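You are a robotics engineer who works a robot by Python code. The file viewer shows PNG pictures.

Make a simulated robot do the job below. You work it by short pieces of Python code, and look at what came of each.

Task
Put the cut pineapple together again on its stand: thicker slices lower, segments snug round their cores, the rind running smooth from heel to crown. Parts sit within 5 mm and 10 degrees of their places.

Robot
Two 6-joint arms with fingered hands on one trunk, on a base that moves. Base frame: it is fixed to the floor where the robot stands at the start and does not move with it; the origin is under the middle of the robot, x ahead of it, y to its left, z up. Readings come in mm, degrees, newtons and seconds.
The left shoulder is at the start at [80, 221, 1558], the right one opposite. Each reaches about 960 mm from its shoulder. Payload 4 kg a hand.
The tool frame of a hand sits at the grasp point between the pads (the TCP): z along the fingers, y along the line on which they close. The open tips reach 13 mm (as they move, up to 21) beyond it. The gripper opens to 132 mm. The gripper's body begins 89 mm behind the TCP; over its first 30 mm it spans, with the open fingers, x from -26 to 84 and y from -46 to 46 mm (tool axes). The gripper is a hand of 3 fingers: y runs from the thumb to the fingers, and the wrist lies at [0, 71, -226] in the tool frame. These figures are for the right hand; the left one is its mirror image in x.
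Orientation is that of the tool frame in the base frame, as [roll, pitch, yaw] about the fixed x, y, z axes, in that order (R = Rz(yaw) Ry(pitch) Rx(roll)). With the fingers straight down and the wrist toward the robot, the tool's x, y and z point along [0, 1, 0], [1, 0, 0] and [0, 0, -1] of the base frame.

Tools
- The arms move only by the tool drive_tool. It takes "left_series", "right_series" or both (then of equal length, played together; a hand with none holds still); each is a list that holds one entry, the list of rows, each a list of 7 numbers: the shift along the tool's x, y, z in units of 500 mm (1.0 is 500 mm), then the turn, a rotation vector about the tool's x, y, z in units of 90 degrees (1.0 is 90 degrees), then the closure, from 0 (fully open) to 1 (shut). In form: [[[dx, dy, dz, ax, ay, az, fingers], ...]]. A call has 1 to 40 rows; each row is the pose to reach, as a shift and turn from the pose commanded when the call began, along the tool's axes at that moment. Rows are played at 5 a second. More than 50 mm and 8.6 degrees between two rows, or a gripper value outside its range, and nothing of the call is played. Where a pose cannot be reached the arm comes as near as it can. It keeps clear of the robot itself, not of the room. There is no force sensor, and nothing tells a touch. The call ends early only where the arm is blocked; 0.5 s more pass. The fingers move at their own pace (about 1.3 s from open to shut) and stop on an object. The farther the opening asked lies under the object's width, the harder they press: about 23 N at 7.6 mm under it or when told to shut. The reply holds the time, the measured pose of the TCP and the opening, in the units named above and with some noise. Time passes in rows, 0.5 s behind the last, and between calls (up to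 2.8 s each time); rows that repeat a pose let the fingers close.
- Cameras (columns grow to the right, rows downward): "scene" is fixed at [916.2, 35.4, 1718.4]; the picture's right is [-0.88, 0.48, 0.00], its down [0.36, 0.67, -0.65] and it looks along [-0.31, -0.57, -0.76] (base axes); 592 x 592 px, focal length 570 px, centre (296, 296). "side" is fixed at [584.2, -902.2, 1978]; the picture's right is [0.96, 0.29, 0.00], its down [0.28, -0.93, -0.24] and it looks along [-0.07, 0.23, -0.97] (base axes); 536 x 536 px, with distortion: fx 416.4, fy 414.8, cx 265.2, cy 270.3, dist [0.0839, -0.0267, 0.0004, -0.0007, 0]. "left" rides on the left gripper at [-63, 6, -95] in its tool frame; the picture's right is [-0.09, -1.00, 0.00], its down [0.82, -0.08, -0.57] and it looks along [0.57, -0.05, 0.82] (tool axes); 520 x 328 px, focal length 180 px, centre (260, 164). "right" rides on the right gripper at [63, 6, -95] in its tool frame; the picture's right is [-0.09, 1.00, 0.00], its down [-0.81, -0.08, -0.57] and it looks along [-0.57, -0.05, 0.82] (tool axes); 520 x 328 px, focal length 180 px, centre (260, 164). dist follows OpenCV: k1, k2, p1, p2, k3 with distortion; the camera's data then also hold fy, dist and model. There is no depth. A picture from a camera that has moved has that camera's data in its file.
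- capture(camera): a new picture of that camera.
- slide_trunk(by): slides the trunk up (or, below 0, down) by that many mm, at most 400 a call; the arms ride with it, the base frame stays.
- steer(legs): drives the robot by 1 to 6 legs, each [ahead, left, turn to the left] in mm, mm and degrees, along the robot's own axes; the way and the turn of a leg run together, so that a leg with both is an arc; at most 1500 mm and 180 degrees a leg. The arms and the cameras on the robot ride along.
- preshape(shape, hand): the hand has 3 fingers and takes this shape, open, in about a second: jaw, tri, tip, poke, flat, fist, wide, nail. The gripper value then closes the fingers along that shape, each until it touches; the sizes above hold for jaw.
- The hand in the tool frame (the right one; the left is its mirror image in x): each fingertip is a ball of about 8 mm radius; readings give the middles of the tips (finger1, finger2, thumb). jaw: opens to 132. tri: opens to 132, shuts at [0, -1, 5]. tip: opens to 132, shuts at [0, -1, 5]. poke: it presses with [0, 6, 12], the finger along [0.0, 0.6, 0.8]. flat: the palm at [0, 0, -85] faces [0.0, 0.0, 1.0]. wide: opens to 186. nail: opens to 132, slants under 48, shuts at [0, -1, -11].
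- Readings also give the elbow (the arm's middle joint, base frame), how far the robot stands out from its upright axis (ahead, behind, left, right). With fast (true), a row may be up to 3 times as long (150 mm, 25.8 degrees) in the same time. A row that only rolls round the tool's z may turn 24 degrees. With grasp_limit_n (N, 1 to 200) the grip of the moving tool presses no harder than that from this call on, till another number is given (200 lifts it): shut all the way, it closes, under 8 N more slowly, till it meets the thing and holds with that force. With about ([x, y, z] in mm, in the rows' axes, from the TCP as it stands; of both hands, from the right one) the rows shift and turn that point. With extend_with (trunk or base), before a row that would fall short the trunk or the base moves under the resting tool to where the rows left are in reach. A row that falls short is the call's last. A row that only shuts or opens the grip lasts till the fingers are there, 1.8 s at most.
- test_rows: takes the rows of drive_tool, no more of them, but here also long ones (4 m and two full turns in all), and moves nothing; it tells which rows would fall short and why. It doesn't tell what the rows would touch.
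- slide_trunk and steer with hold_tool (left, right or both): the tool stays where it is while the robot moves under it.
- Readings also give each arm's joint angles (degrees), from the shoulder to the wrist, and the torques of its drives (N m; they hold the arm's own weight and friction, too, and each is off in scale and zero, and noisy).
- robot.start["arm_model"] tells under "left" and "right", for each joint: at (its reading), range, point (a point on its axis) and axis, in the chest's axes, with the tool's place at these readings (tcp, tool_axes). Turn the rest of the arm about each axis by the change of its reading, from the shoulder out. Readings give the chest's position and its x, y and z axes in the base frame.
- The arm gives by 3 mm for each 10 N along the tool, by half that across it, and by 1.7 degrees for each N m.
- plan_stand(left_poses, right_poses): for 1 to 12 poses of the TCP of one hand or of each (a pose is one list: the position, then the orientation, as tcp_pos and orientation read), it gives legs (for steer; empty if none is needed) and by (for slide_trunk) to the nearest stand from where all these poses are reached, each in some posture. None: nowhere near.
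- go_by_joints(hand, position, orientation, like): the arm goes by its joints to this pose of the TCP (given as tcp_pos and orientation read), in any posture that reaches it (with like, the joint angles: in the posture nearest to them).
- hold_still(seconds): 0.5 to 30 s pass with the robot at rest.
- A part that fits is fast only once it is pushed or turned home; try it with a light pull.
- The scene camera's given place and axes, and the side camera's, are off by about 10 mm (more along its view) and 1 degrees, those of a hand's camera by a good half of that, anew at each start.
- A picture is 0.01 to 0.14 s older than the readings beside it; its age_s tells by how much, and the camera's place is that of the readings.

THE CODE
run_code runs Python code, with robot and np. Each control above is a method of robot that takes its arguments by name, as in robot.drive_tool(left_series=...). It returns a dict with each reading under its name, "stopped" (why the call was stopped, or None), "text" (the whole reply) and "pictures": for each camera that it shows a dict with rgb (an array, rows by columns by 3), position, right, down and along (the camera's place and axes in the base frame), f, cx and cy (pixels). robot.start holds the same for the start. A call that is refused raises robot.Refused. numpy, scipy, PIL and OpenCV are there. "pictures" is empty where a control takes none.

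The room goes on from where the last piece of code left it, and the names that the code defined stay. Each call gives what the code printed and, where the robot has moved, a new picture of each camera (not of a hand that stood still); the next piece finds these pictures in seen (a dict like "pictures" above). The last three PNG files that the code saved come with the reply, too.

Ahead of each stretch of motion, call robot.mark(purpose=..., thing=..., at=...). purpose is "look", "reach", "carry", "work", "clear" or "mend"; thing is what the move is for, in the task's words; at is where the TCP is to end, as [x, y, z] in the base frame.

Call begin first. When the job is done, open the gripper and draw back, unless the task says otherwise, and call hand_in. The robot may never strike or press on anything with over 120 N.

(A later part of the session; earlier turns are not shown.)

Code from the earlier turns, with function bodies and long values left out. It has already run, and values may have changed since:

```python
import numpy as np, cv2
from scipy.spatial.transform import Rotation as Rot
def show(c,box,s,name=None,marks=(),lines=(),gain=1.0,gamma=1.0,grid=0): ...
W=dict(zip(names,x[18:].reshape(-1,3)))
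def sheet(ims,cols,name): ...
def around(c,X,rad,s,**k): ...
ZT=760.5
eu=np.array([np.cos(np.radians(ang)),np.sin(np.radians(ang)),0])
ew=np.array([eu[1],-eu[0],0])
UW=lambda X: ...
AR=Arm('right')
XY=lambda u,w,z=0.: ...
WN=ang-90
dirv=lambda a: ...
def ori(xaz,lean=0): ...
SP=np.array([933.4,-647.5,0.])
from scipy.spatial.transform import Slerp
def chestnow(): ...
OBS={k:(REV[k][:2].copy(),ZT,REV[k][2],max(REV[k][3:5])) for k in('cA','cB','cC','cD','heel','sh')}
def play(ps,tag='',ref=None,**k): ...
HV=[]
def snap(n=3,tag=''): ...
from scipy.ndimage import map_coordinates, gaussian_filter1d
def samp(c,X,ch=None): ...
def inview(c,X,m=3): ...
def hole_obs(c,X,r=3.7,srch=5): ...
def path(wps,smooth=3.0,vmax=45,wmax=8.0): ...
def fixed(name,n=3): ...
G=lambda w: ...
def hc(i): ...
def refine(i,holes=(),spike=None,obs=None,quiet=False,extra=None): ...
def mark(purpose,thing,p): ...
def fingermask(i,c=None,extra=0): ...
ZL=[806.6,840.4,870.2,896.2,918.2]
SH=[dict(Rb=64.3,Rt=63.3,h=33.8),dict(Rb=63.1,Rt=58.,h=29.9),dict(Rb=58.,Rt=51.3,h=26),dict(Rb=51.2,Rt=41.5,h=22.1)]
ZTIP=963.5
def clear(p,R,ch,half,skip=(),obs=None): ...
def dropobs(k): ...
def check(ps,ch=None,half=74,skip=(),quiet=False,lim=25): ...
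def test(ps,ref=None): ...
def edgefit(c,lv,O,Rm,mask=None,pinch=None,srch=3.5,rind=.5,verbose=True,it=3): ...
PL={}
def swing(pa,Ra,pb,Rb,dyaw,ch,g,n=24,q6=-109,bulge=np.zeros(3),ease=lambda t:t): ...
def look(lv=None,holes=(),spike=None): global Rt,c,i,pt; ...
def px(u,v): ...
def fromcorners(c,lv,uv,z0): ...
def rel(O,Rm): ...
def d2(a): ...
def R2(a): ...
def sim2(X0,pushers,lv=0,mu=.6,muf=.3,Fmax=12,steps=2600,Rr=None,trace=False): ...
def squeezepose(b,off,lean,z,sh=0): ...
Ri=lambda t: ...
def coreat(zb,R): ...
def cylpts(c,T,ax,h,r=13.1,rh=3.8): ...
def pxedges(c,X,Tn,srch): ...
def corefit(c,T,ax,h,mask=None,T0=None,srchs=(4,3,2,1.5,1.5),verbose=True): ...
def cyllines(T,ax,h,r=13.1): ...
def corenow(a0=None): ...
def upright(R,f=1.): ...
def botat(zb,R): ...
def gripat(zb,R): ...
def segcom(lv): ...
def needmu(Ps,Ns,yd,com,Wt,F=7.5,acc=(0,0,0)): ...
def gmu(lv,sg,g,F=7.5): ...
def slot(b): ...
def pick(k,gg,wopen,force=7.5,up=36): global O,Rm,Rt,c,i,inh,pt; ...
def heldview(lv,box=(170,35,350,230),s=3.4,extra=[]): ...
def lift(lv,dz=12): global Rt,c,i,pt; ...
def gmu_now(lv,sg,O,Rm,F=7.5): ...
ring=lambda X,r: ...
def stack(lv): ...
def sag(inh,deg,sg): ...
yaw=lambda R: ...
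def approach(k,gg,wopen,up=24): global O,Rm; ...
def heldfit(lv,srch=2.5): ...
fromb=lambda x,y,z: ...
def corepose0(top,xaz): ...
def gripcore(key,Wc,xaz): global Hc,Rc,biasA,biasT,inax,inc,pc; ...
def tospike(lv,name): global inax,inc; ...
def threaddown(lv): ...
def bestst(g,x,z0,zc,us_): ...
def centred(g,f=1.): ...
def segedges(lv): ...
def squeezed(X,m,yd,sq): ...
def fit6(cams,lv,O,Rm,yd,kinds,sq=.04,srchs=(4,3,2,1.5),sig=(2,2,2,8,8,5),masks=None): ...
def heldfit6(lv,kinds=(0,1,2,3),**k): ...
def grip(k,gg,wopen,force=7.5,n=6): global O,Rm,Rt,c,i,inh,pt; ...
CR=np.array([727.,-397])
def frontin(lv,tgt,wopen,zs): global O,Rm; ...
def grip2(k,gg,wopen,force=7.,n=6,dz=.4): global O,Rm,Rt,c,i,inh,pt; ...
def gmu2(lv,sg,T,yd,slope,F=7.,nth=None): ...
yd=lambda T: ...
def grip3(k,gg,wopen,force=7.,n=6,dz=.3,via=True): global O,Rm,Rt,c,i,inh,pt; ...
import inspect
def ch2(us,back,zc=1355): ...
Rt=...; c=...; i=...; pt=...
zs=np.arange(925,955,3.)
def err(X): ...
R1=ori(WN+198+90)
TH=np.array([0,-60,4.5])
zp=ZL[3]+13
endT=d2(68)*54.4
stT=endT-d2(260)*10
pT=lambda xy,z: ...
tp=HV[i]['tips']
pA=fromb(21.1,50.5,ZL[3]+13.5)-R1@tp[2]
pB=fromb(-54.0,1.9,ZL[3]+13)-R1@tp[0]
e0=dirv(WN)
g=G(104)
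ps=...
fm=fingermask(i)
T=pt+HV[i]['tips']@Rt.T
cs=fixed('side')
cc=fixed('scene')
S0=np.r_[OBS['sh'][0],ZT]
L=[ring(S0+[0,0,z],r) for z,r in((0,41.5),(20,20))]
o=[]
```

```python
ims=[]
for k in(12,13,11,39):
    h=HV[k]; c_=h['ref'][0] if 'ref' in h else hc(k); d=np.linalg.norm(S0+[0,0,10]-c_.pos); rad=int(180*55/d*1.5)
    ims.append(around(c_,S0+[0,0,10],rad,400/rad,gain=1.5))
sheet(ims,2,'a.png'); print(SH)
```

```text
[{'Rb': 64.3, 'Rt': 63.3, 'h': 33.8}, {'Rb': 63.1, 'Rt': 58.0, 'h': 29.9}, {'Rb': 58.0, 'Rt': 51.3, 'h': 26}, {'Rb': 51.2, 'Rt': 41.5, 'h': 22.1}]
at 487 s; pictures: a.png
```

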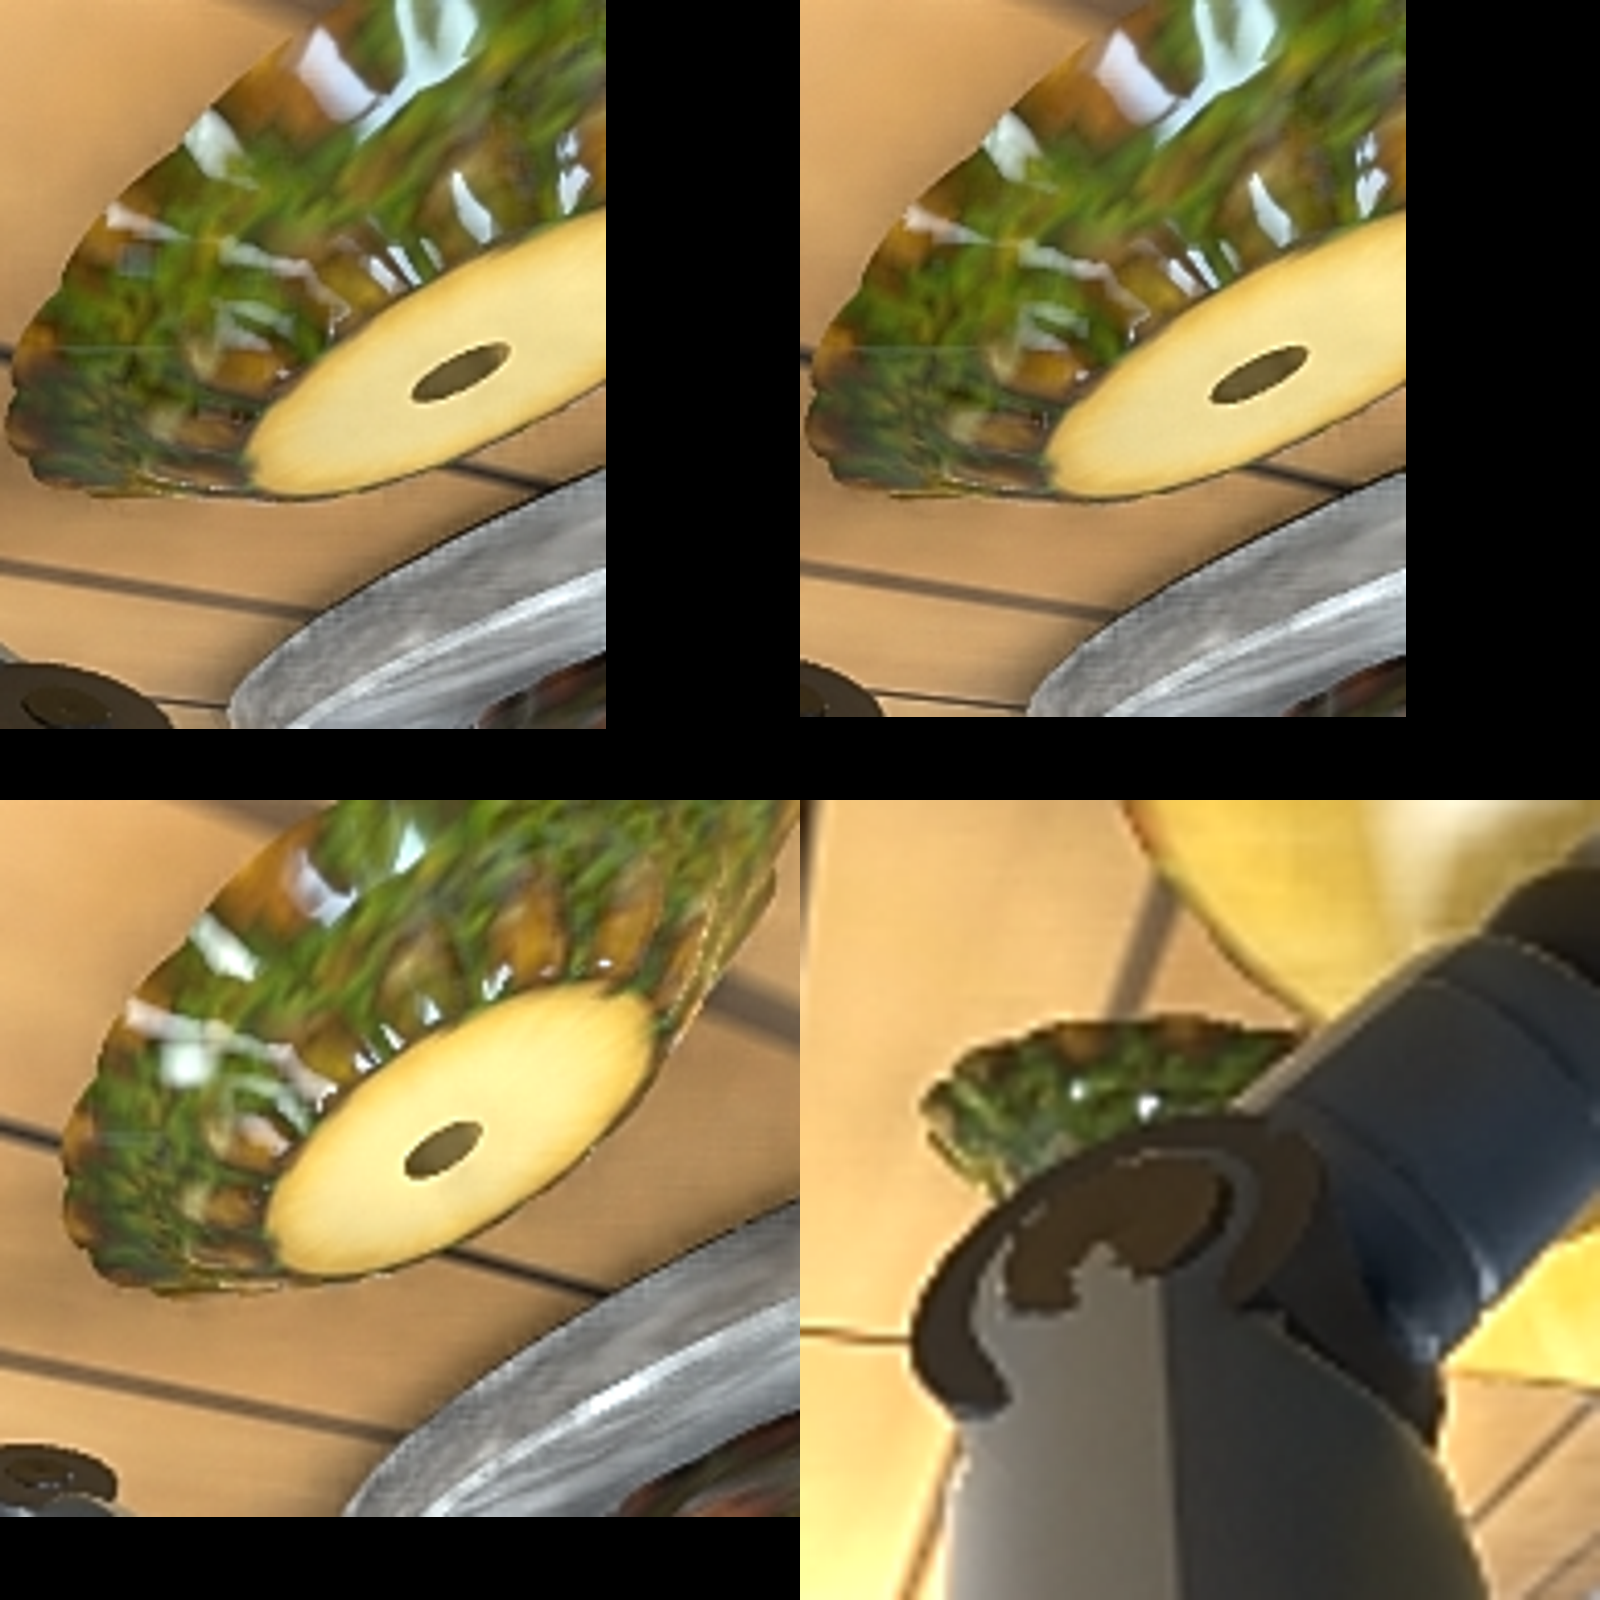

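```python
ch=chestnow(); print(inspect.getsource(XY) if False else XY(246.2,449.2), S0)
P3=lambda u,w,z:np.r_[np.array(XY(u,w))[:2],z]
for u,w in((246,449),(270,370),(330,320),(400,305),(500,280),(600,230),(700,140),(803,19)):
    o=[]
    for xaz in range(100,300,15):
        q,d=clear(P3(u,w,ZT+15.5),ori(xaz),ch,42,skip=('sh',))
        if q is not None and AR.margin(q).min()>3 and q[5]<0: o.append('%d:m%.0f J2 %.0f st%.0f cr%.0f'%(xaz,AR.margin(q).min(),q[1],min(d[k].min() for k in('stand','ring1','ring2','heel')),min(d['crown.%d'%k].min() for k in range(3))))
    print(u,w,o)
for xaz in range(100,300,15):
    q,d=clear(SP*[1,1,0]+[0,0,ZTIP+12],ori(xaz),ch,50); q2,d2_=clear(SP*[1,1,0]+[0,0,ZL[4]+10],ori(xaz),ch,50)
    if q is not None and q2 is not None and q[5]<0: print(xaz,q.round(0),AR.margin(q).min().round(),AR.margin(q2).min().round(),d['wall'].min().round())
```

```text
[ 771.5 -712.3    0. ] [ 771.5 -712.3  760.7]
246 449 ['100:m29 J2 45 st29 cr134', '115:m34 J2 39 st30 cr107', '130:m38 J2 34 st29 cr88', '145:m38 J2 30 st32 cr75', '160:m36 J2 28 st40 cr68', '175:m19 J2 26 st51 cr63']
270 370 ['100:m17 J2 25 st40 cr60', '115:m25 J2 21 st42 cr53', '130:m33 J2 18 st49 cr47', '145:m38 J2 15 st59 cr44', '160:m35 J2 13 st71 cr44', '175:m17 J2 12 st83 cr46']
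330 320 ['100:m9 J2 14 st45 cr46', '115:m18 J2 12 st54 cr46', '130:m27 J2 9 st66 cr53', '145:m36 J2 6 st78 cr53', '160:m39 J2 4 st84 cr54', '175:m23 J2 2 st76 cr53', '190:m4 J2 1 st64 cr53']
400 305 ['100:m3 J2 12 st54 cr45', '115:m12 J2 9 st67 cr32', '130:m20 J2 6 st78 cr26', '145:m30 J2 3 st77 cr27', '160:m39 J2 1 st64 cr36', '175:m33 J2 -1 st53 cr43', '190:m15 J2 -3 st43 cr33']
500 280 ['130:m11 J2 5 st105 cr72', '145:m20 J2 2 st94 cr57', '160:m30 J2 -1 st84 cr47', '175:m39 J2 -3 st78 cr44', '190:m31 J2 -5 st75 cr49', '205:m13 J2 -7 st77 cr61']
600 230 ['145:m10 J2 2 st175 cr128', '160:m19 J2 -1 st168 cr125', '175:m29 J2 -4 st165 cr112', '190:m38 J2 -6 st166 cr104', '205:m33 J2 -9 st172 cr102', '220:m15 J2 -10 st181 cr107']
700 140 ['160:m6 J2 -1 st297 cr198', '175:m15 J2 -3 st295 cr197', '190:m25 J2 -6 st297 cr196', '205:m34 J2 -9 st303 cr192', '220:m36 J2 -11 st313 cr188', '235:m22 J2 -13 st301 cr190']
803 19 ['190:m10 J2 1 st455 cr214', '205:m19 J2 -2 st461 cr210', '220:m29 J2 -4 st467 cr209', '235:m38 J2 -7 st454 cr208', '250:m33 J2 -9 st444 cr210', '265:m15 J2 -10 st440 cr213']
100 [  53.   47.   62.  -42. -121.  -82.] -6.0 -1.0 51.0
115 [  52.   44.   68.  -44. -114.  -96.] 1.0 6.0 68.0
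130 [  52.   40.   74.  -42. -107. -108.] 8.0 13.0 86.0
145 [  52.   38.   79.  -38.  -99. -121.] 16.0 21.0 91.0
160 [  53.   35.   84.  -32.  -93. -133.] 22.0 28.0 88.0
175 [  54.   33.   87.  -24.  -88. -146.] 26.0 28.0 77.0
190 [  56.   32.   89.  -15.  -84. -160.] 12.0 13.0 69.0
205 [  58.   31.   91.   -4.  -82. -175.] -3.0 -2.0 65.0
at 487 s; pictures: none, as the robot has not moved
```

```python
Rg=ori(170); hov=S0+[0,0,62]; g=G(104)
for out,bul,top in(((-30,-35,52),(-10,-70,25),95),((-40,-40,45),(-20,-90,30),95),((-50,-10,35),(-20,-80,40),110),((-60,-30,50),(0,-60,30),120)):
    pa=pt+eu*out[0]+ew*out[1]+[0,0,out[2]]
    rt=[(pt,Rt,g),(pt+[0,0,20],Rt,g,12),(pt+eu*out[0]*.8+ew*out[1]*.1+[0,0,out[2]*.85],Rt,g,22),(pa,Rt,g,25)]
    w=swing(pa,Rt,S0+[0,0,top],Rg,(170-yaw(Rt))%360,ch,g,bulge=eu*bul[0]+ew*bul[1]+[0,0,bul[2]])
    ps=path(rt+w[1:]+[(hov,Rg,g,18)],smooth=2); Q=check(ps,half=60,lim=45); check(ps[6:],half=60,lim=45); P=np.array([p[0] for p in ps]); print('   len',np.linalg.norm(np.diff(P,axis=0),axis=1).sum().round(),'z',P[:,2].min().round(),P[:,2].max().round(),'J2',Q[:,1].min())
```

```text
swing tilt 54
 n 52 margins [ 35.  83.  40. 113.   4.  11.] minJ4 72 step 9.0 qend [  72.   26.   72.  -19.  -63. -149.] {'sh': '33 thumb r51', 'spike': '18 thumb r5', 'ring1': '36 finger r0', 'ring2': '10 finger r0', 'ring3': '5 finger r0'}
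 n 46 margins [ 35.  83.  40. 113.   4.  21.] minJ4 72 step 9.0 qend [  72.   26.   72.  -19.  -63. -149.] {'sh': '33 thumb r45', 'spike': '27 thumb r0', 'ring2': '28 thumb r17', 'ring3': '12 thumb r16'}
   len 673.0 z 823.0 976.0 J2 17.034909784745665
  swing tilt 55
 n 53 margins [ 34.  81.  36. 112.   3.  11.] minJ4 72 step 9.0 qend [  72.   26.   72.  -19.  -63. -149.] {'sh': '33 thumb r52', 'spike': '8 thumb r5', 'ring1': '36 finger r0', 'ring2': '10 finger r0', 'ring3': '5 finger r0'}
 n 47 margins [ 34.  81.  36. 112.   3.  20.] minJ4 72 step 9.0 qend [  72.   26.   72.  -19.  -63. -149.] {'sh': '33 thumb r46', 'spike': '13 thumb r0', 'ring2': '42 thumb r17', 'ring3': '29 thumb r1'}
   len 707.0 z 823.0 980.0 J2 14.785946613606157
  swing tilt 55
 n 53 margins [ 34.  85.  41. 113.   3.  11.] minJ4 72 step 8.0 qend [  72.   26.   72.  -19.  -63. -149.] {'sh': '33 thumb r52', 'spike': '15 thumb r6', 'ring1': '36 finger r0', 'ring2': '10 finger r0', 'ring3': '5 finger r0'}
 n 47 margins [ 34.  85.  41. 113.   3.  21.] minJ4 72 step 8.0 qend [  72.   26.   72.  -19.  -63. -149.] {'sh': '33 thumb r46', 'spike': '15 thumb r0', 'ring2': '44 thumb r0', 'ring3': '22 thumb r0'}
   len 700.0 z 823.0 991.0 J2 18.94757265914032
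  swing tilt 55
 n 54 margins [ 35.  86.  42. 112.   3.  11.] minJ4 72 step 9.0 qend [  72.   26.   72.  -19.  -63. -149.] {'sh': '33 thumb r53', 'spike': '1 thumb r6', 'ring1': '36 finger r0', 'ring2': '11 finger r0', 'ring3': '5 finger r0'}
 n 48 margins [ 35.  86.  42. 112.   3.  20.] minJ4 72 step 9.0 qend [  72.   26.   72.  -19.  -63. -149.] {'sh': '33 thumb r47', 'spike': '1 thumb r0', 'ring2': '44 thumb r18', 'ring3': '26 thumb r17'}
   len 711.0 z 823.0 994.0 J2 19.97248245175362
at 487 s; pictures: none, as the robot has not moved
```

```python
out,bul,top=(-55,-3,42),(-20,-85,35),105
pa=pt+eu*out[0]+ew*out[1]+[0,0,out[2]]; hov=S0+[0,0,48]
rt=[(pt,Rt,g),(pt+[0,0,20],Rt,g,12),(pa,Rt,g,22)]
w=swing(pa,Rt,S0+[0,0,top],Rg,(170-yaw(Rt))%360,ch,g,bulge=eu*bul[0]+ew*bul[1]+[0,0,bul[2]])
ps=path(rt+w[1:]+[(hov,Rg,g,18)],smooth=2,wmax=8.3); Q=check(ps,half=60,lim=45); check(ps[4:],half=60,lim=45)
ok=test(ps[:27],ref=(pt,Rt)) and test(ps[::2]+[ps[-1]],ref=(pt,Rt))
if ok:
    mark('reach','shoulder piece (top cap) of the pineapple',S0+[0,0,15])
    play(ps,'swing',ref=(pt,Rt)); look(holes=('sh',) if 'sh' in W else ()); print('off',pt-hov, W.get('sh'))
    L=[ring(S0+[0,0,z],r) for z,r in((0,41.5),(20,20),(20,3.8))]
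    sheet([show(c,(160,30,360,230),4,lines=L,marks=list(pt+HV[i]['tips']@Rt.T)),show(c,(160,30,360,230),4)],2,'a.png')
```

```text
swing tilt 55
 n 52 margins [ 34.  84.  41. 113.   3.  11.] minJ4 70 step 9.0 qend [  72.   26.   70.  -20.  -61. -149.] {'table': '35 finger r51', 'sh': '22 thumb r51', 'spike': '16 thumb r6', 'ring1': '36 finger r0', 'ring2': '10 finger r0', 'ring3': '5 finger r0'}
 n 48 margins [ 34.  84.  41. 113.   3.  15.] minJ4 70 step 9.0 qend [  72.   26.   70.  -20.  -61. -149.] {'table': '35 finger r47', 'sh': '22 thumb r47', 'spike': '16 thumb r2', 'ring2': '44 thumb r18', 'ring3': '23 thumb r0'}
 test: every row is in reach | max step 19.4 mm 9.1 deg
 test: every row is in reach | max step 38.5 mm 25.7 deg
swing t 492.4 stop None tcp [ 799.2 -695.5  984.5] ori [127.2, -1.8, 15.9] w 105.0 tips [[12.3, 59.5, 4.5], [-11.8, 60.0, 5.5], [-0.1, -61.6, 3.8]] q [  73.    19.2  105.7    1.9 -112.     1.2] base [548.4, 101.3, -1.2] chest [552.9, 98.4, 1354.9]
swing t 498.1 stop None tcp [ 771.9 -711.2  808.7] ori [179.7, 0.0, 169.7] w 105.0 tips [[12.3, 59.5, 4.5], [-11.8, 60.0, 5.5], [-0.1, -61.6, 3.8]] q [  72.3   26.1   70.5  -19.1  -61.4 -149.3] base [548.4, 101.3, -1.2] chest [553.1, 98.1, 1354.9]
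refine 149 40 ['sh'] 0 tool [ 771.65 -711.91  809.24] -reading [-0.25 -0.71  0.54] -camdata [-0.7   0.14 -0.71] rot [-0.02 -0.01 -0.09] rms 0.71
off [0.1 0.4 0.5] [ 771.5 -712.3  780.8]
at 498 s; pictures: scene, right, side, a.png
```

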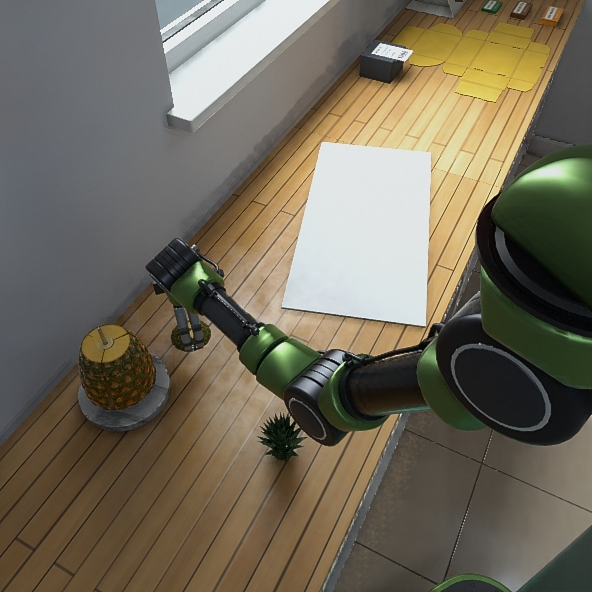

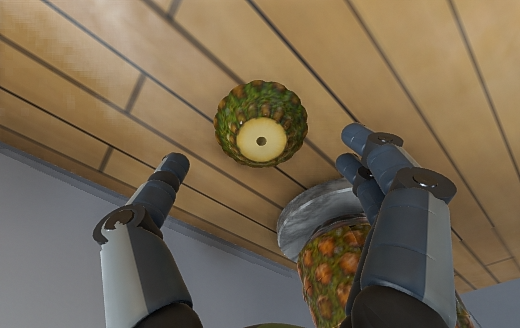

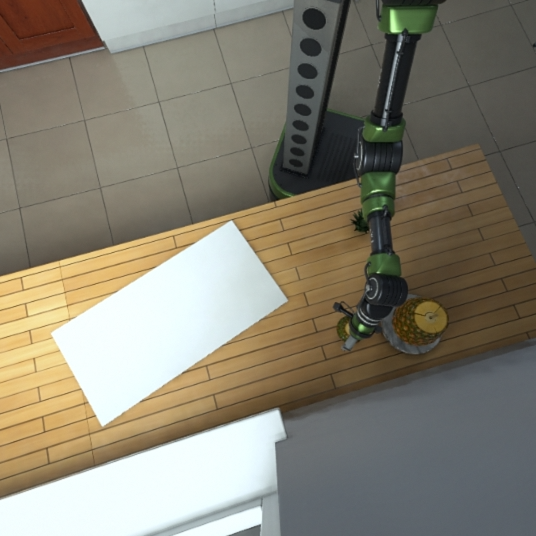

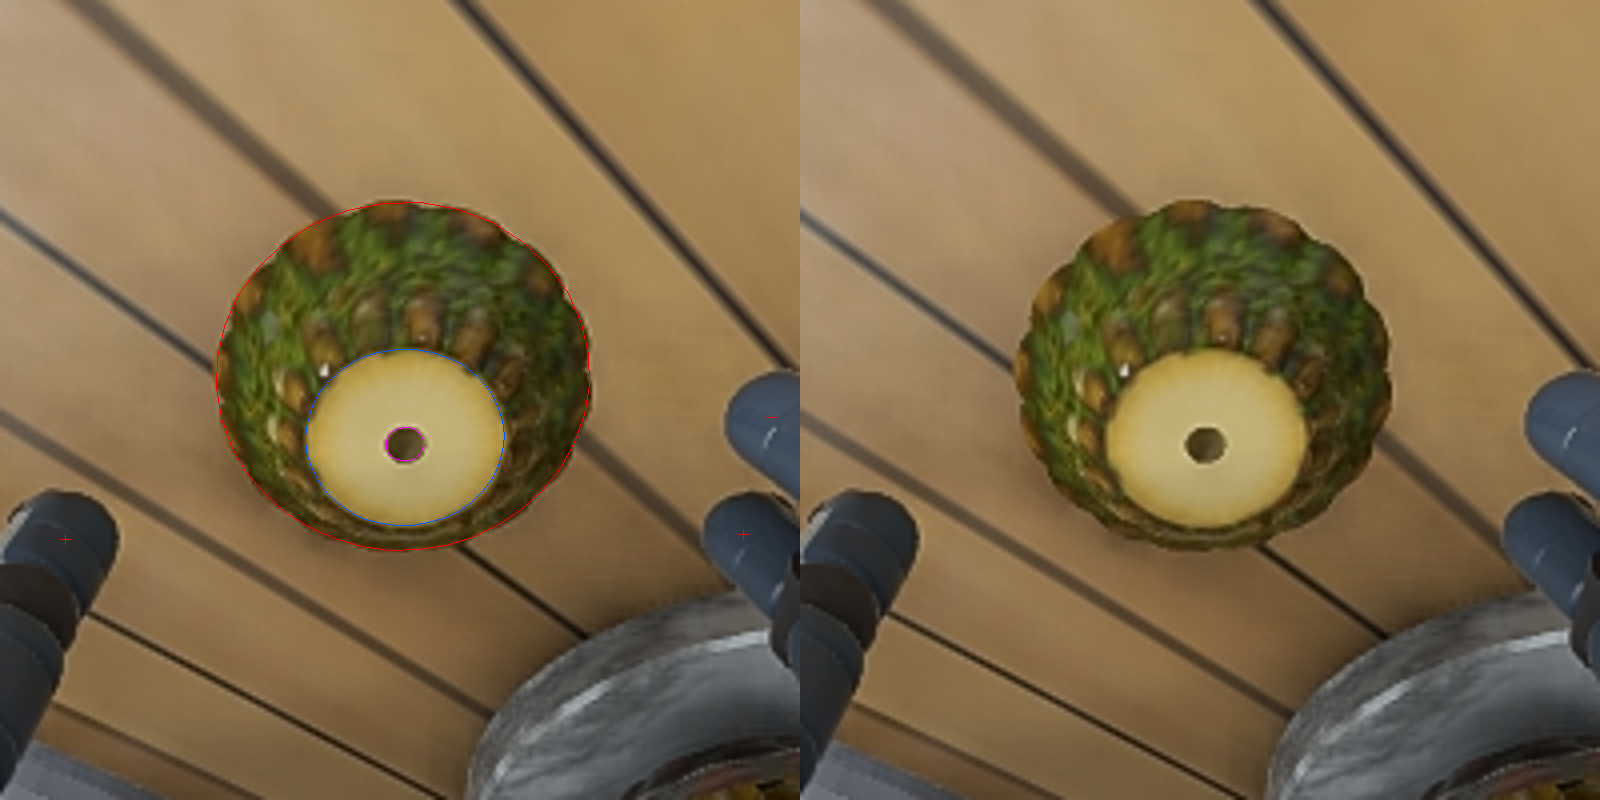

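```python
pg=S0+[0,0,15.3]; pg=pg+Rg[:,1]*.8
ps=path([(pt,Rt,G(92)),(pg+[0,0,9],Rg,G(92),12),(pg+[0,0,1],Rg,G(92),5)],smooth=1.5); check(ps,half=54,skip=('sh',))
play(ps,'down',ref=(pt,Rt)); look(holes=('sh',)); T=pt+HV[i]['tips']@Rt.T; print('off',pt-pg,'tip bottoms',T[:,2]-8-ZT)
dz=np.clip(1.5-(T[:,2].min()-8-ZT),-2,2); p1=pt+[0,0,dz]
play([(p1,Rt,G(92))]*(abs(dz)>.6)+[(p1,Rt,1)]*6,'grip',ref=(pt,Rt),grasp_limit_n=4.); i=snap(); c,pt,Rt=refine(i)
T=pt+HV[i]['tips']@Rt.T; hx=hole_obs(c,W['sh']); Sc=c.onz(np.array([hx]),W['sh'][2])[0]; print('centre',Sc,'tips r',np.linalg.norm(T[:,:2]-Sc[:2],axis=1),'z',T[:,2]-ZT)
L=[ring(Sc*[1,1,0]+[0,0,ZT+z],r) for z,r in((0,41.5),(20,20),(20,3.8))]
sheet([show(c,(160,50,360,250),4,lines=L,marks=list(T)),show(c,(160,50,360,250),4)],2,'a.png')
```

```text
n 6 margins [ 35.  92.  62. 143.  54.  24.] minJ4 64 step 2.0 qend [  72.   26.   64.  -21.  -56. -146.] {'table': '4 finger r5'}
down t 499.8 stop None tcp [ 772.  -710.2  776.3] ori [179.7, 0.0, 169.7] w 93.8 tips [[12.2, 55.9, 5.4], [-11.9, 54.7, 4.9], [0.1, -55.6, 4.4]] q [  72.3   26.2   64.7  -20.3  -56.1 -147. ] base [548.4, 101.3, -1.2] chest [553.1, 98.2, 1354.9]
refine 150 26 ['sh'] 0 tool [ 771.89 -711.12  775.67] -reading [-0.11 -0.92 -0.63] -camdata [ 0.88 -0.45 -0.18] rot [-0.13  0.08 -0.15] rms 0.87
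off [ 0.2  0.4 -0.3] tip bottoms [1.8 2.3 2.3]
Traceback (most recent call last):
  File "code206", line 5, in <module>
    play([(p1,Rt,G(92))]*(abs(dz)>.6)+[(p1,Rt,1)]*6,'grip',ref=(pt,Rt),grasp_limit_n=4.); i=snap(); c,pt,Rt=refine(i)
         ~~~~~~~~~~~~~~~^^~~~~~~~~~~~
TypeError: can't multiply sequence by non-int of type 'numpy.bool'
at 500 s; pictures: scene, right, side
```

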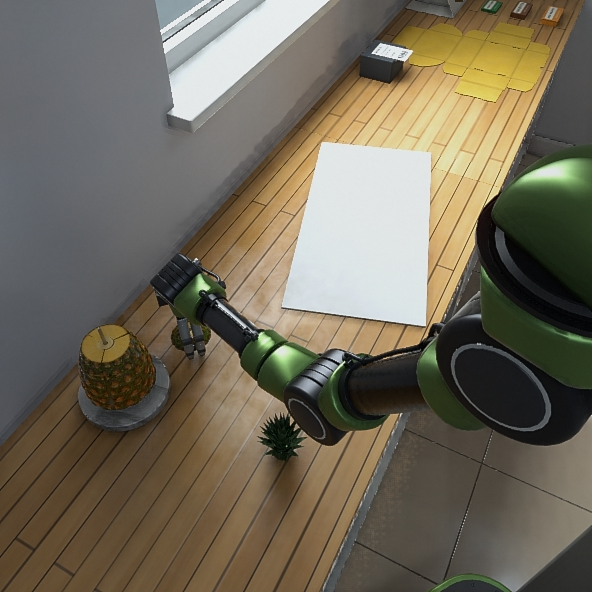

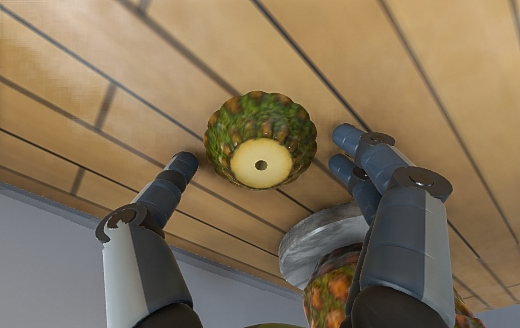

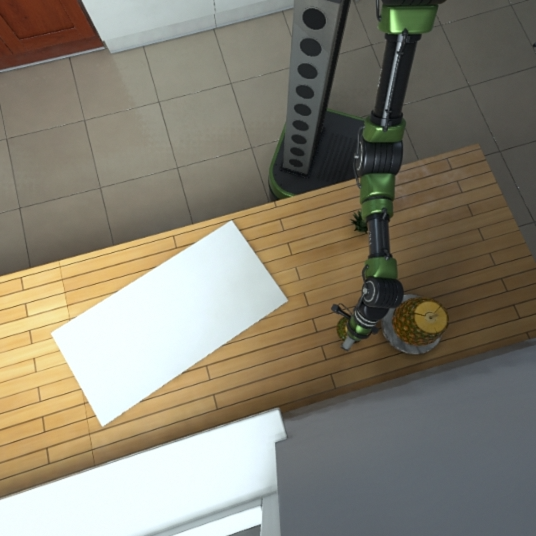

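```python
play([(pt,Rt,1)]*6,'grip',ref=(pt,Rt),grasp_limit_n=4.); i=snap(); c,pt,Rt=refine(i)
def shfit(X,draw=True):
    hx=hole_obs(c,X); return c.onz(np.array([hx]),X[2])[0]
T=pt+HV[i]['tips']@Rt.T; Sc=shfit(W['sh']); print('centre',Sc,'tips r',np.linalg.norm(T[:,:2]-Sc[:2],axis=1),'z',T[:,2]-ZT)
L=[ring(Sc*[1,1,0]+[0,0,ZT+z],r) for z,r in((0,41.5),(20,20),(20,3.8))]
sheet([show(c,(160,50,360,250),4,lines=L,marks=list(T)),show(c,(160,50,360,250),4)],2,'a.png')
```

```text
grip t 502.4 stop None tcp [ 771.5 -712.1  777.5] ori [179.8, 0.0, 169.7] w 58.6 tips [[12.3, 38.1, 5.0], [-12.6, 37.9, 5.8], [0.0, -36.8, 3.8]] q [  72.3   26.3   64.8  -20.3  -56.2 -147. ] base [548.4, 101.3, -1.2] chest [552.9, 98.6, 1354.9]
refine 151 29 [] 0 tool [ 771.59 -711.62  777.25] -reading [ 0.09  0.48 -0.25] -camdata [-0.99  0.89 -0.58] rot [-0.02  0.07 -0.07] rms 0.83
centre [ 772.  -710.2  780.8] tips r [38.7 38.5 38.3] z [11.7 10.9 12.6]
at 502 s; pictures: scene, right, side, a.png
```

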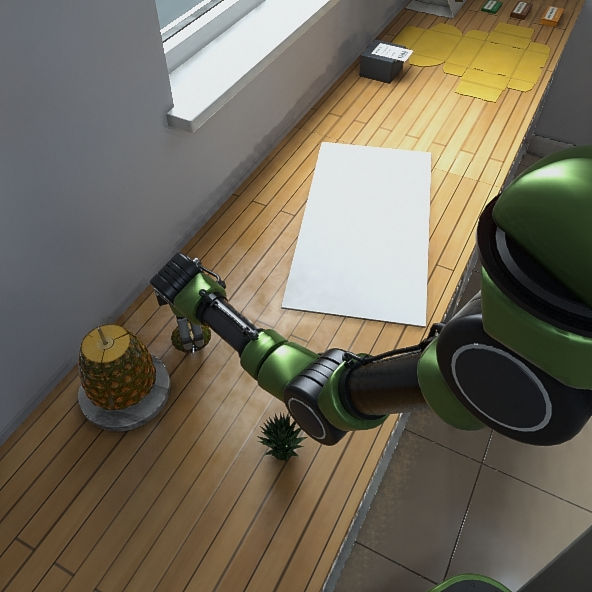

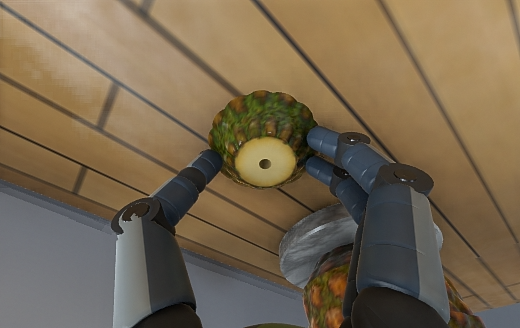

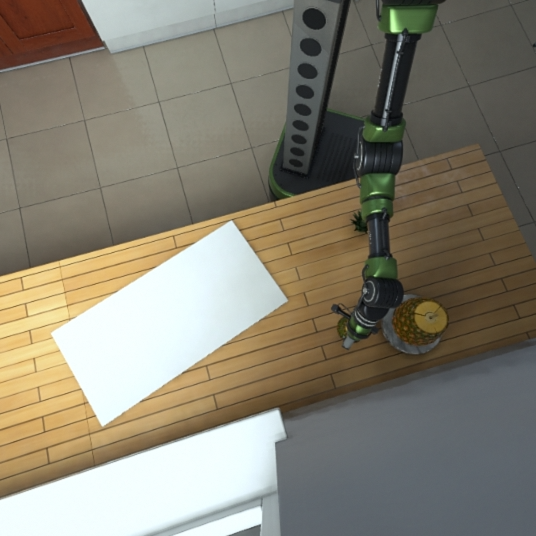

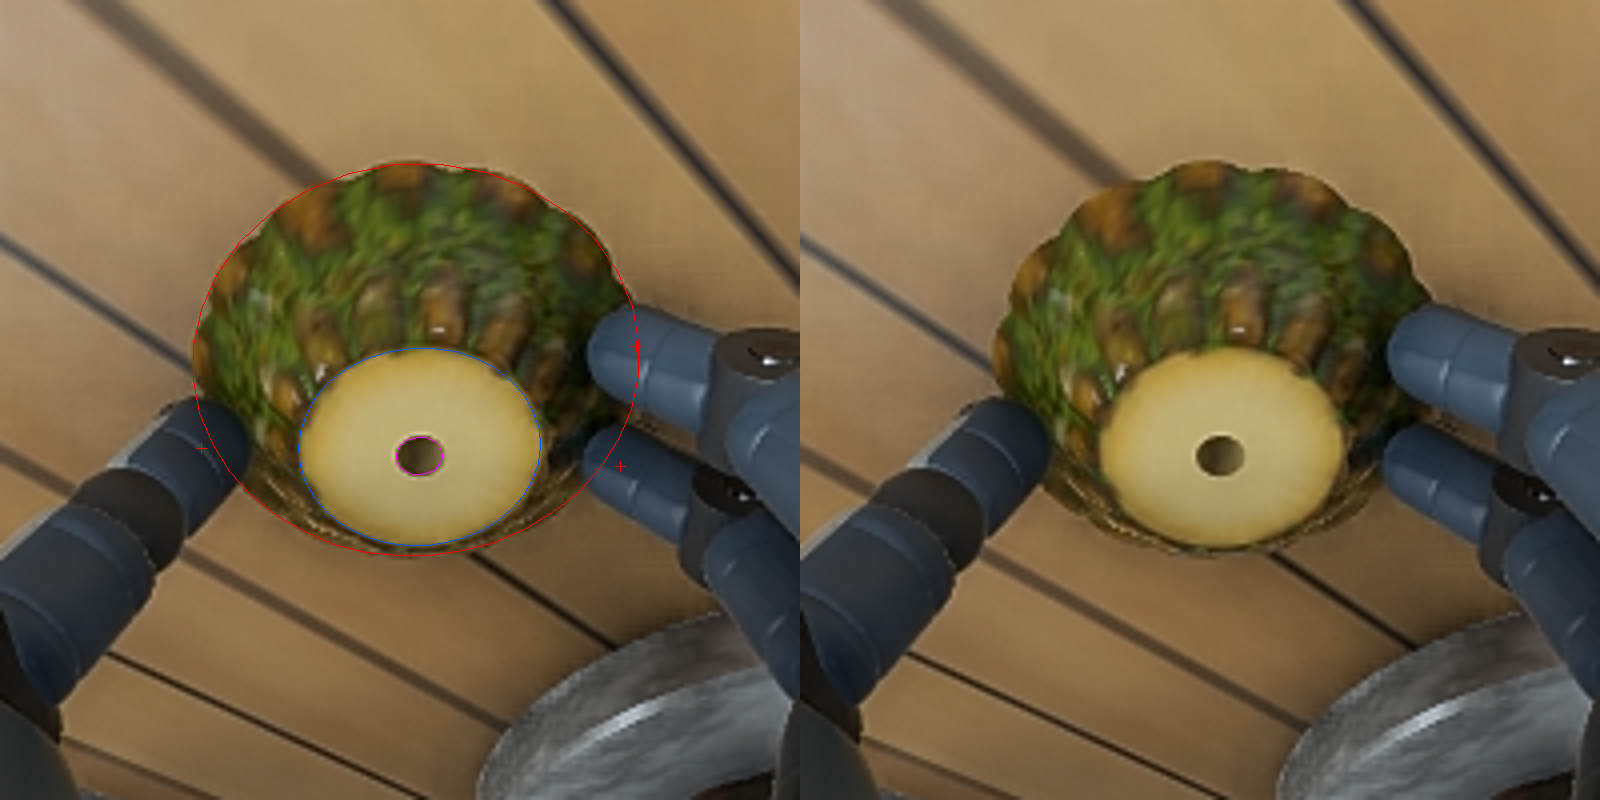

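```python
from scipy.interpolate import CubicSpline
dropobs('sh'); zd=pt[2]+.3; u0,w0_=UW(pt)
K=np.array([(u0,w0_,169.7),(278,375,166),(340,322,160),(415,302,161),(520,268,174),(670,160,210),(768,55,246)])
s_=np.r_[0,np.cumsum(np.linalg.norm(np.diff(K[:,:2],axis=0),axis=1))]; cs_=CubicSpline(s_,K,bc_type='natural'); print(s_)
def dragwp(a,b,v): return [(P3(*cs_(s)[:2],zd),ori(cs_(s)[2]),1,v) for s in np.linspace(a,b,max(3,int((b-a)/20)))]
full=path(dragwp(0,s_[-1],20),smooth=3); check(full,half=39,lim=60); test(full,ref=(pt,Rt))
C=np.array([p[0][:2] for p in full]); print('piece to stand',np.linalg.norm(C-SP[:2],axis=1).min()-86-42,'crown',np.linalg.norm(C-CR,axis=1).min()-46-42)
inS=Rt.T@(Sc-pt); print(inS)
mark('carry','shoulder piece: slide it to the counter corner to get under its rim',P3(803,19,zd))
ps=path([(pt,Rt,1)]+dragwp(0,s_[2],16)[1:],smooth=3); play(ps,'slide',ref=(pt,Rt)); i=snap(); c,pt,Rt=refine(i); print('off',pt-ps[-1][0])
Sc=shfit((pt+Rt@inS)*[1,1,0]+[0,0,ZT+20.1]); T=pt+HV[i]['tips']@Rt.T; print('in hand',Rt.T@(Sc-pt),'tips r',np.linalg.norm(T[:,:2]-Sc[:2],axis=1),'z',T[:,2]-ZT)
```

```text
[  0.   80.1 161.7 239.3 349.7 534.5 678.1]
 n 38 margins [ 35.  54.  35. 130.  36.  26.] minJ4 65 step 5.0 qend [ -12.  -12.  112.  -23.  -67. -143.] {'table': '4 finger r0', 'stand': '48 finger r0', 'crown': '30 cam r14'}
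 test: every row is in reach | max step 19.4 mm 5.0 deg
piece to stand 43.36323984653157 crown 54.866546497516
[-0.2  1.5 -3.6]
slide t 505.6 stop None tcp [ 778.8 -554.3  778.4] ori [-179.5, 0.1, 160.5] w 52.9 tips [[12.3, 34.8, 4.7], [-12.6, 36.5, 5.0], [0.0, -33.5, 3.6]] q [  63.4    3.5   96.5  -28.9  -71.3 -132.4] base [548.4, 101.3, -1.2] chest [552.3, 100.5, 1355.5]
refine 152 51 [] 0 tool [ 779.3  -554.96  779.44] -reading [ 0.5  -0.66  1.04] -camdata [ 0.04 -0.28  0.06] rot [-0.01 -0.01 -0.04] rms 2.02
off [ 0.4 -0.6  1.9]
in hand [-1.9  0.8 -1.4] tips r [36.8 37.2 34.4] z [13.7 13.4 15.4]
at 506 s; pictures: scene, right, side
```

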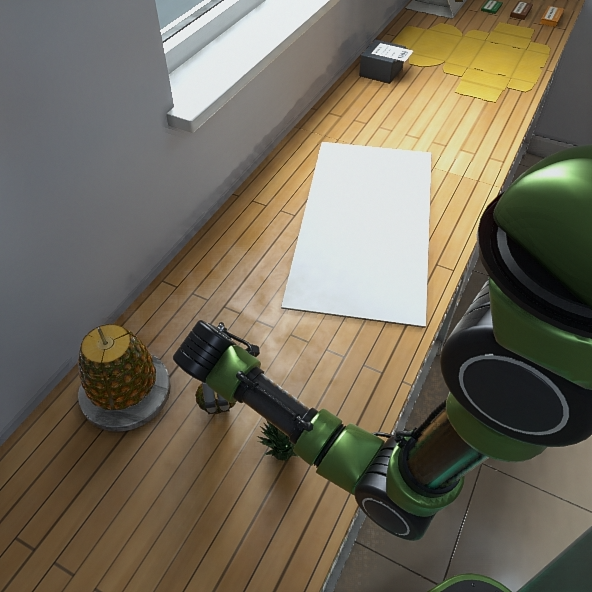

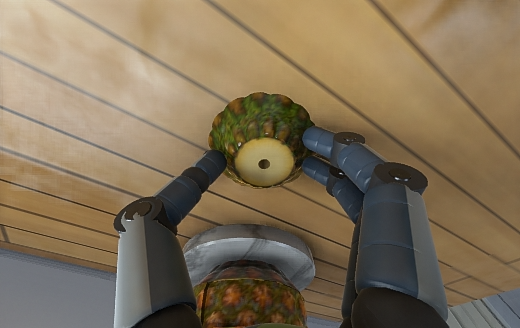

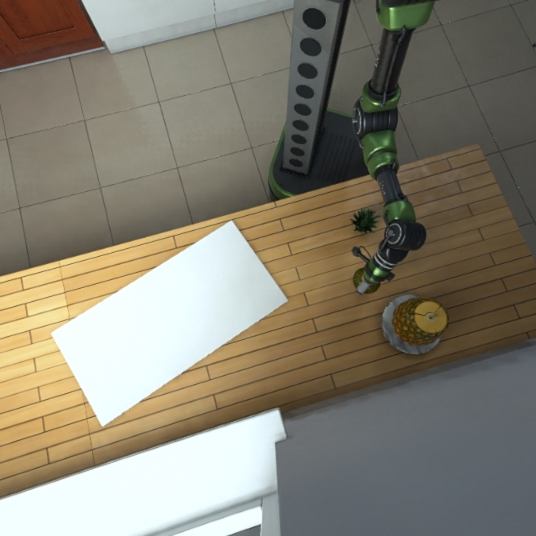

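```python
last=ps[-1]; u0,w0_=UW(last[0])
K=np.array([(u0,w0_,160),(415,303,150),(520,285,147),(635,245,163),(725,168,183),(775,85,203)])
s_=np.r_[0,np.cumsum(np.linalg.norm(np.diff(K[:,:2],axis=0),axis=1))]; cs_=CubicSpline(s_,K,bc_type='natural')
ps=path([last]+dragwp(0,s_[-1],18)[1:],smooth=3); Q=check(ps,half=36,lim=60)
if Q is not None and test(ps,ref=last[:2]):
    play(ps,'slide',ref=last[:2]); i=snap(); c,pt,Rt=refine(i); print('off',pt-ps[-1][0],UW(pt)); last=ps[-1]
    Sc=shfit((pt+Rt@inS)*[1,1,0]+[0,0,ZT+20.1]); T=pt+HV[i]['tips']@Rt.T; print('in hand',Rt.T@(Sc-pt),'tips r',np.linalg.norm(T[:,:2]-Sc[:2],axis=1),'z',T[:,2]-ZT)
    show(c,(0,0,520,328),3,lines=[np.array([P3(u,0,ZT) for u in range(600,823,2)]),np.array([P3(822,w,ZT) for w in range(0,400,4)])]).save('a.png')
```

```text
n 33 margins [ 45.  63.  44. 124.  19.  41.] minJ4 95 step 4.0 qend [ -12.   -3.  103.  -39.  -90. -106.] {'table': '4 finger r2', 'crown': '28 cam r6'}
 test: every row is in reach | max step 17.4 mm 3.7 deg
slide t 512.5 stop None tcp [1008.6 -113.4  778.7] ori [-179.3, -0.3, -157.1] w 52.9 tips [[12.3, 34.8, 4.7], [-12.6, 34.1, 5.3], [-0.7, -35.0, 2.5]] q [ -13.2   -3.1  103.7  -39.9  -91.2 -105.1] base [548.4, 101.3, -1.2] chest [552.1, 101.7, 1354.5]
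refine 153 9 [] 0 tool [1008.14 -114.27  778.4 ] -reading [-0.46 -0.87 -0.3 ] -camdata [ 0.07 -0.6   0.05] rot [ 0.02 -0.09  0.05] rms 0.96
off [-1.   1.5  0.8] [775.   83.2]
in hand [-1.9  0.2 -2.4] tips r [37.3 35.4 35.3] z [12.6 11.9 15.6]
at 513 s; pictures: scene, right, side, a.png
```

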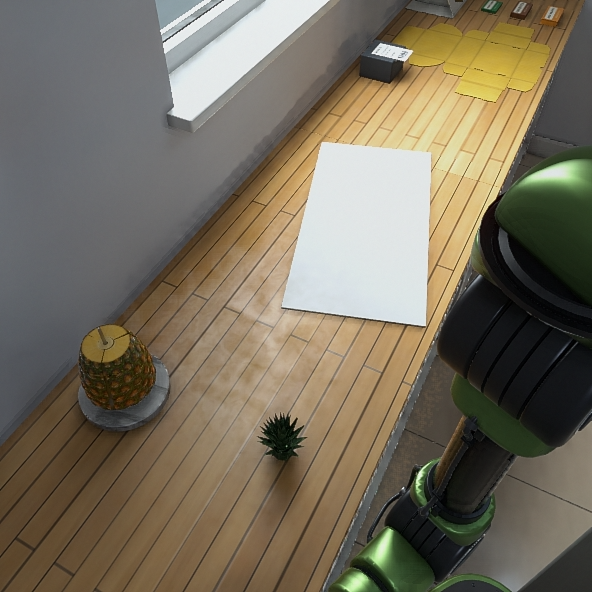

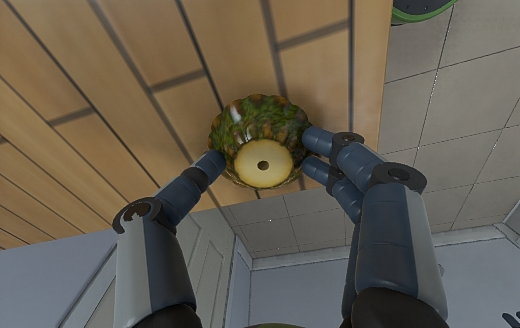

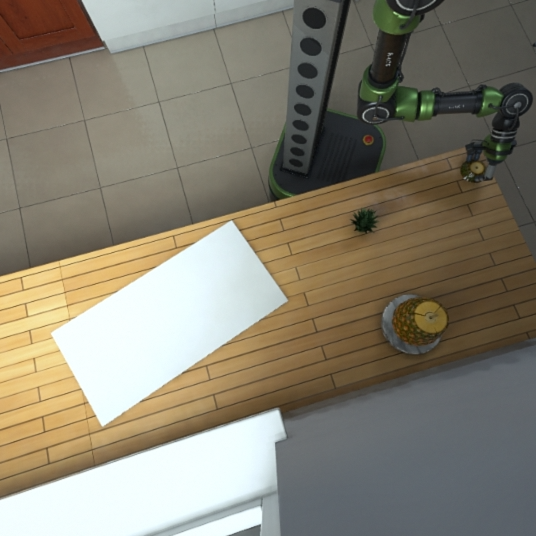

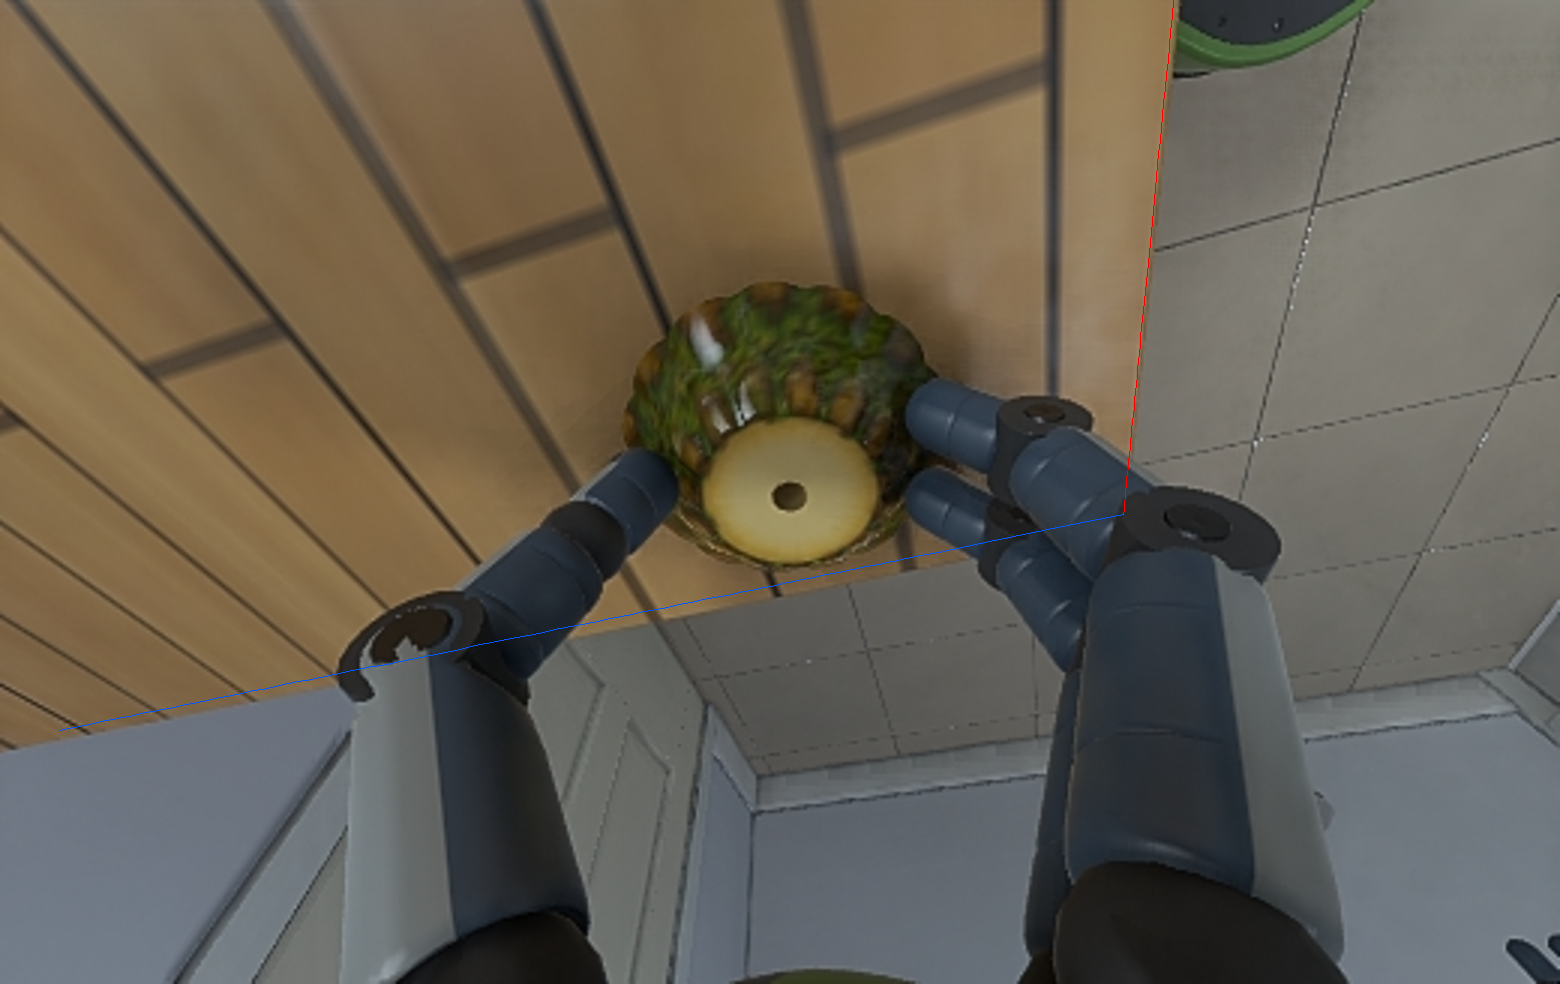

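```python
def edgeobs(c,X,N,srch=9):
    ts=np.arange(-srch,srch+.01,.15); Gd=X[:,None]+ts[None,:,None]*N
    I=samp(c,Gd); v=(I[...,0]-I[...,2])/(I[...,0]+I[...,2]+1e-6); gr=-gaussian_filter1d(v,3,axis=1,order=1); j=gr.argmax(1)
    fm=cv2.dilate(fingermask(i).astype(np.uint8),np.ones((11,11),np.uint8))>0; uv=np.clip(c.proj(X).astype(int),0,[519,327])
    ok=inview(c,X,4)&~fm[uv[:,1],uv[:,0]]&(gr.max(1)>.002); return ts[j],ok
def corner(u0=826,w0=0):
    A=np.arange(700,u0-3,4.); t,ok=edgeobs(c,np.array([P3(u,w0,ZT) for u in A]),-ew); print(' front',np.c_[A,w0-t][ok].round(1).tolist()); wf=np.median((w0-t)[ok]) if ok.any() else None
    B=np.arange(4,200,6.); t,ok=edgeobs(c,np.array([P3(u0,w,ZT) for w in B]),eu); print(' end',np.c_[B,u0+t][ok].round(1).tolist()); return (np.median((u0+t)[ok]) if ok.any() else None),wf
UC,WC=corner(); print(UC,WC,UW(Sc))
```

```text
front [[716.0, -1.5], [720.0, -1.4], [724.0, -1.1], [728.0, -1.1], [732.0, -0.9], [736.0, -1.1], [740.0, -1.1], [744.0, -1.1], [748.0, -0.9], [752.0, -1.7], [756.0, -1.1], [760.0, -1.1], [764.0, -1.1], [768.0, -1.1], [772.0, -0.9], [776.0, -1.1], [780.0, -0.9], [784.0, -1.1], [788.0, -0.9]]
 end [[64.0, 827.2], [70.0, 827.5], [76.0, 827.4], [82.0, 827.4], [88.0, 817.6], [94.0, 827.6], [100.0, 827.0], [106.0, 827.6], [112.0, 827.6], [118.0, 828.0], [124.0, 828.2], [130.0, 828.7], [136.0, 828.6], [142.0, 827.2], [148.0, 828.2], [154.0, 828.0]]
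827.65 -1.0500000000000238 [776.9  83.3]
at 513 s; pictures: none, as the robot has not moved
```

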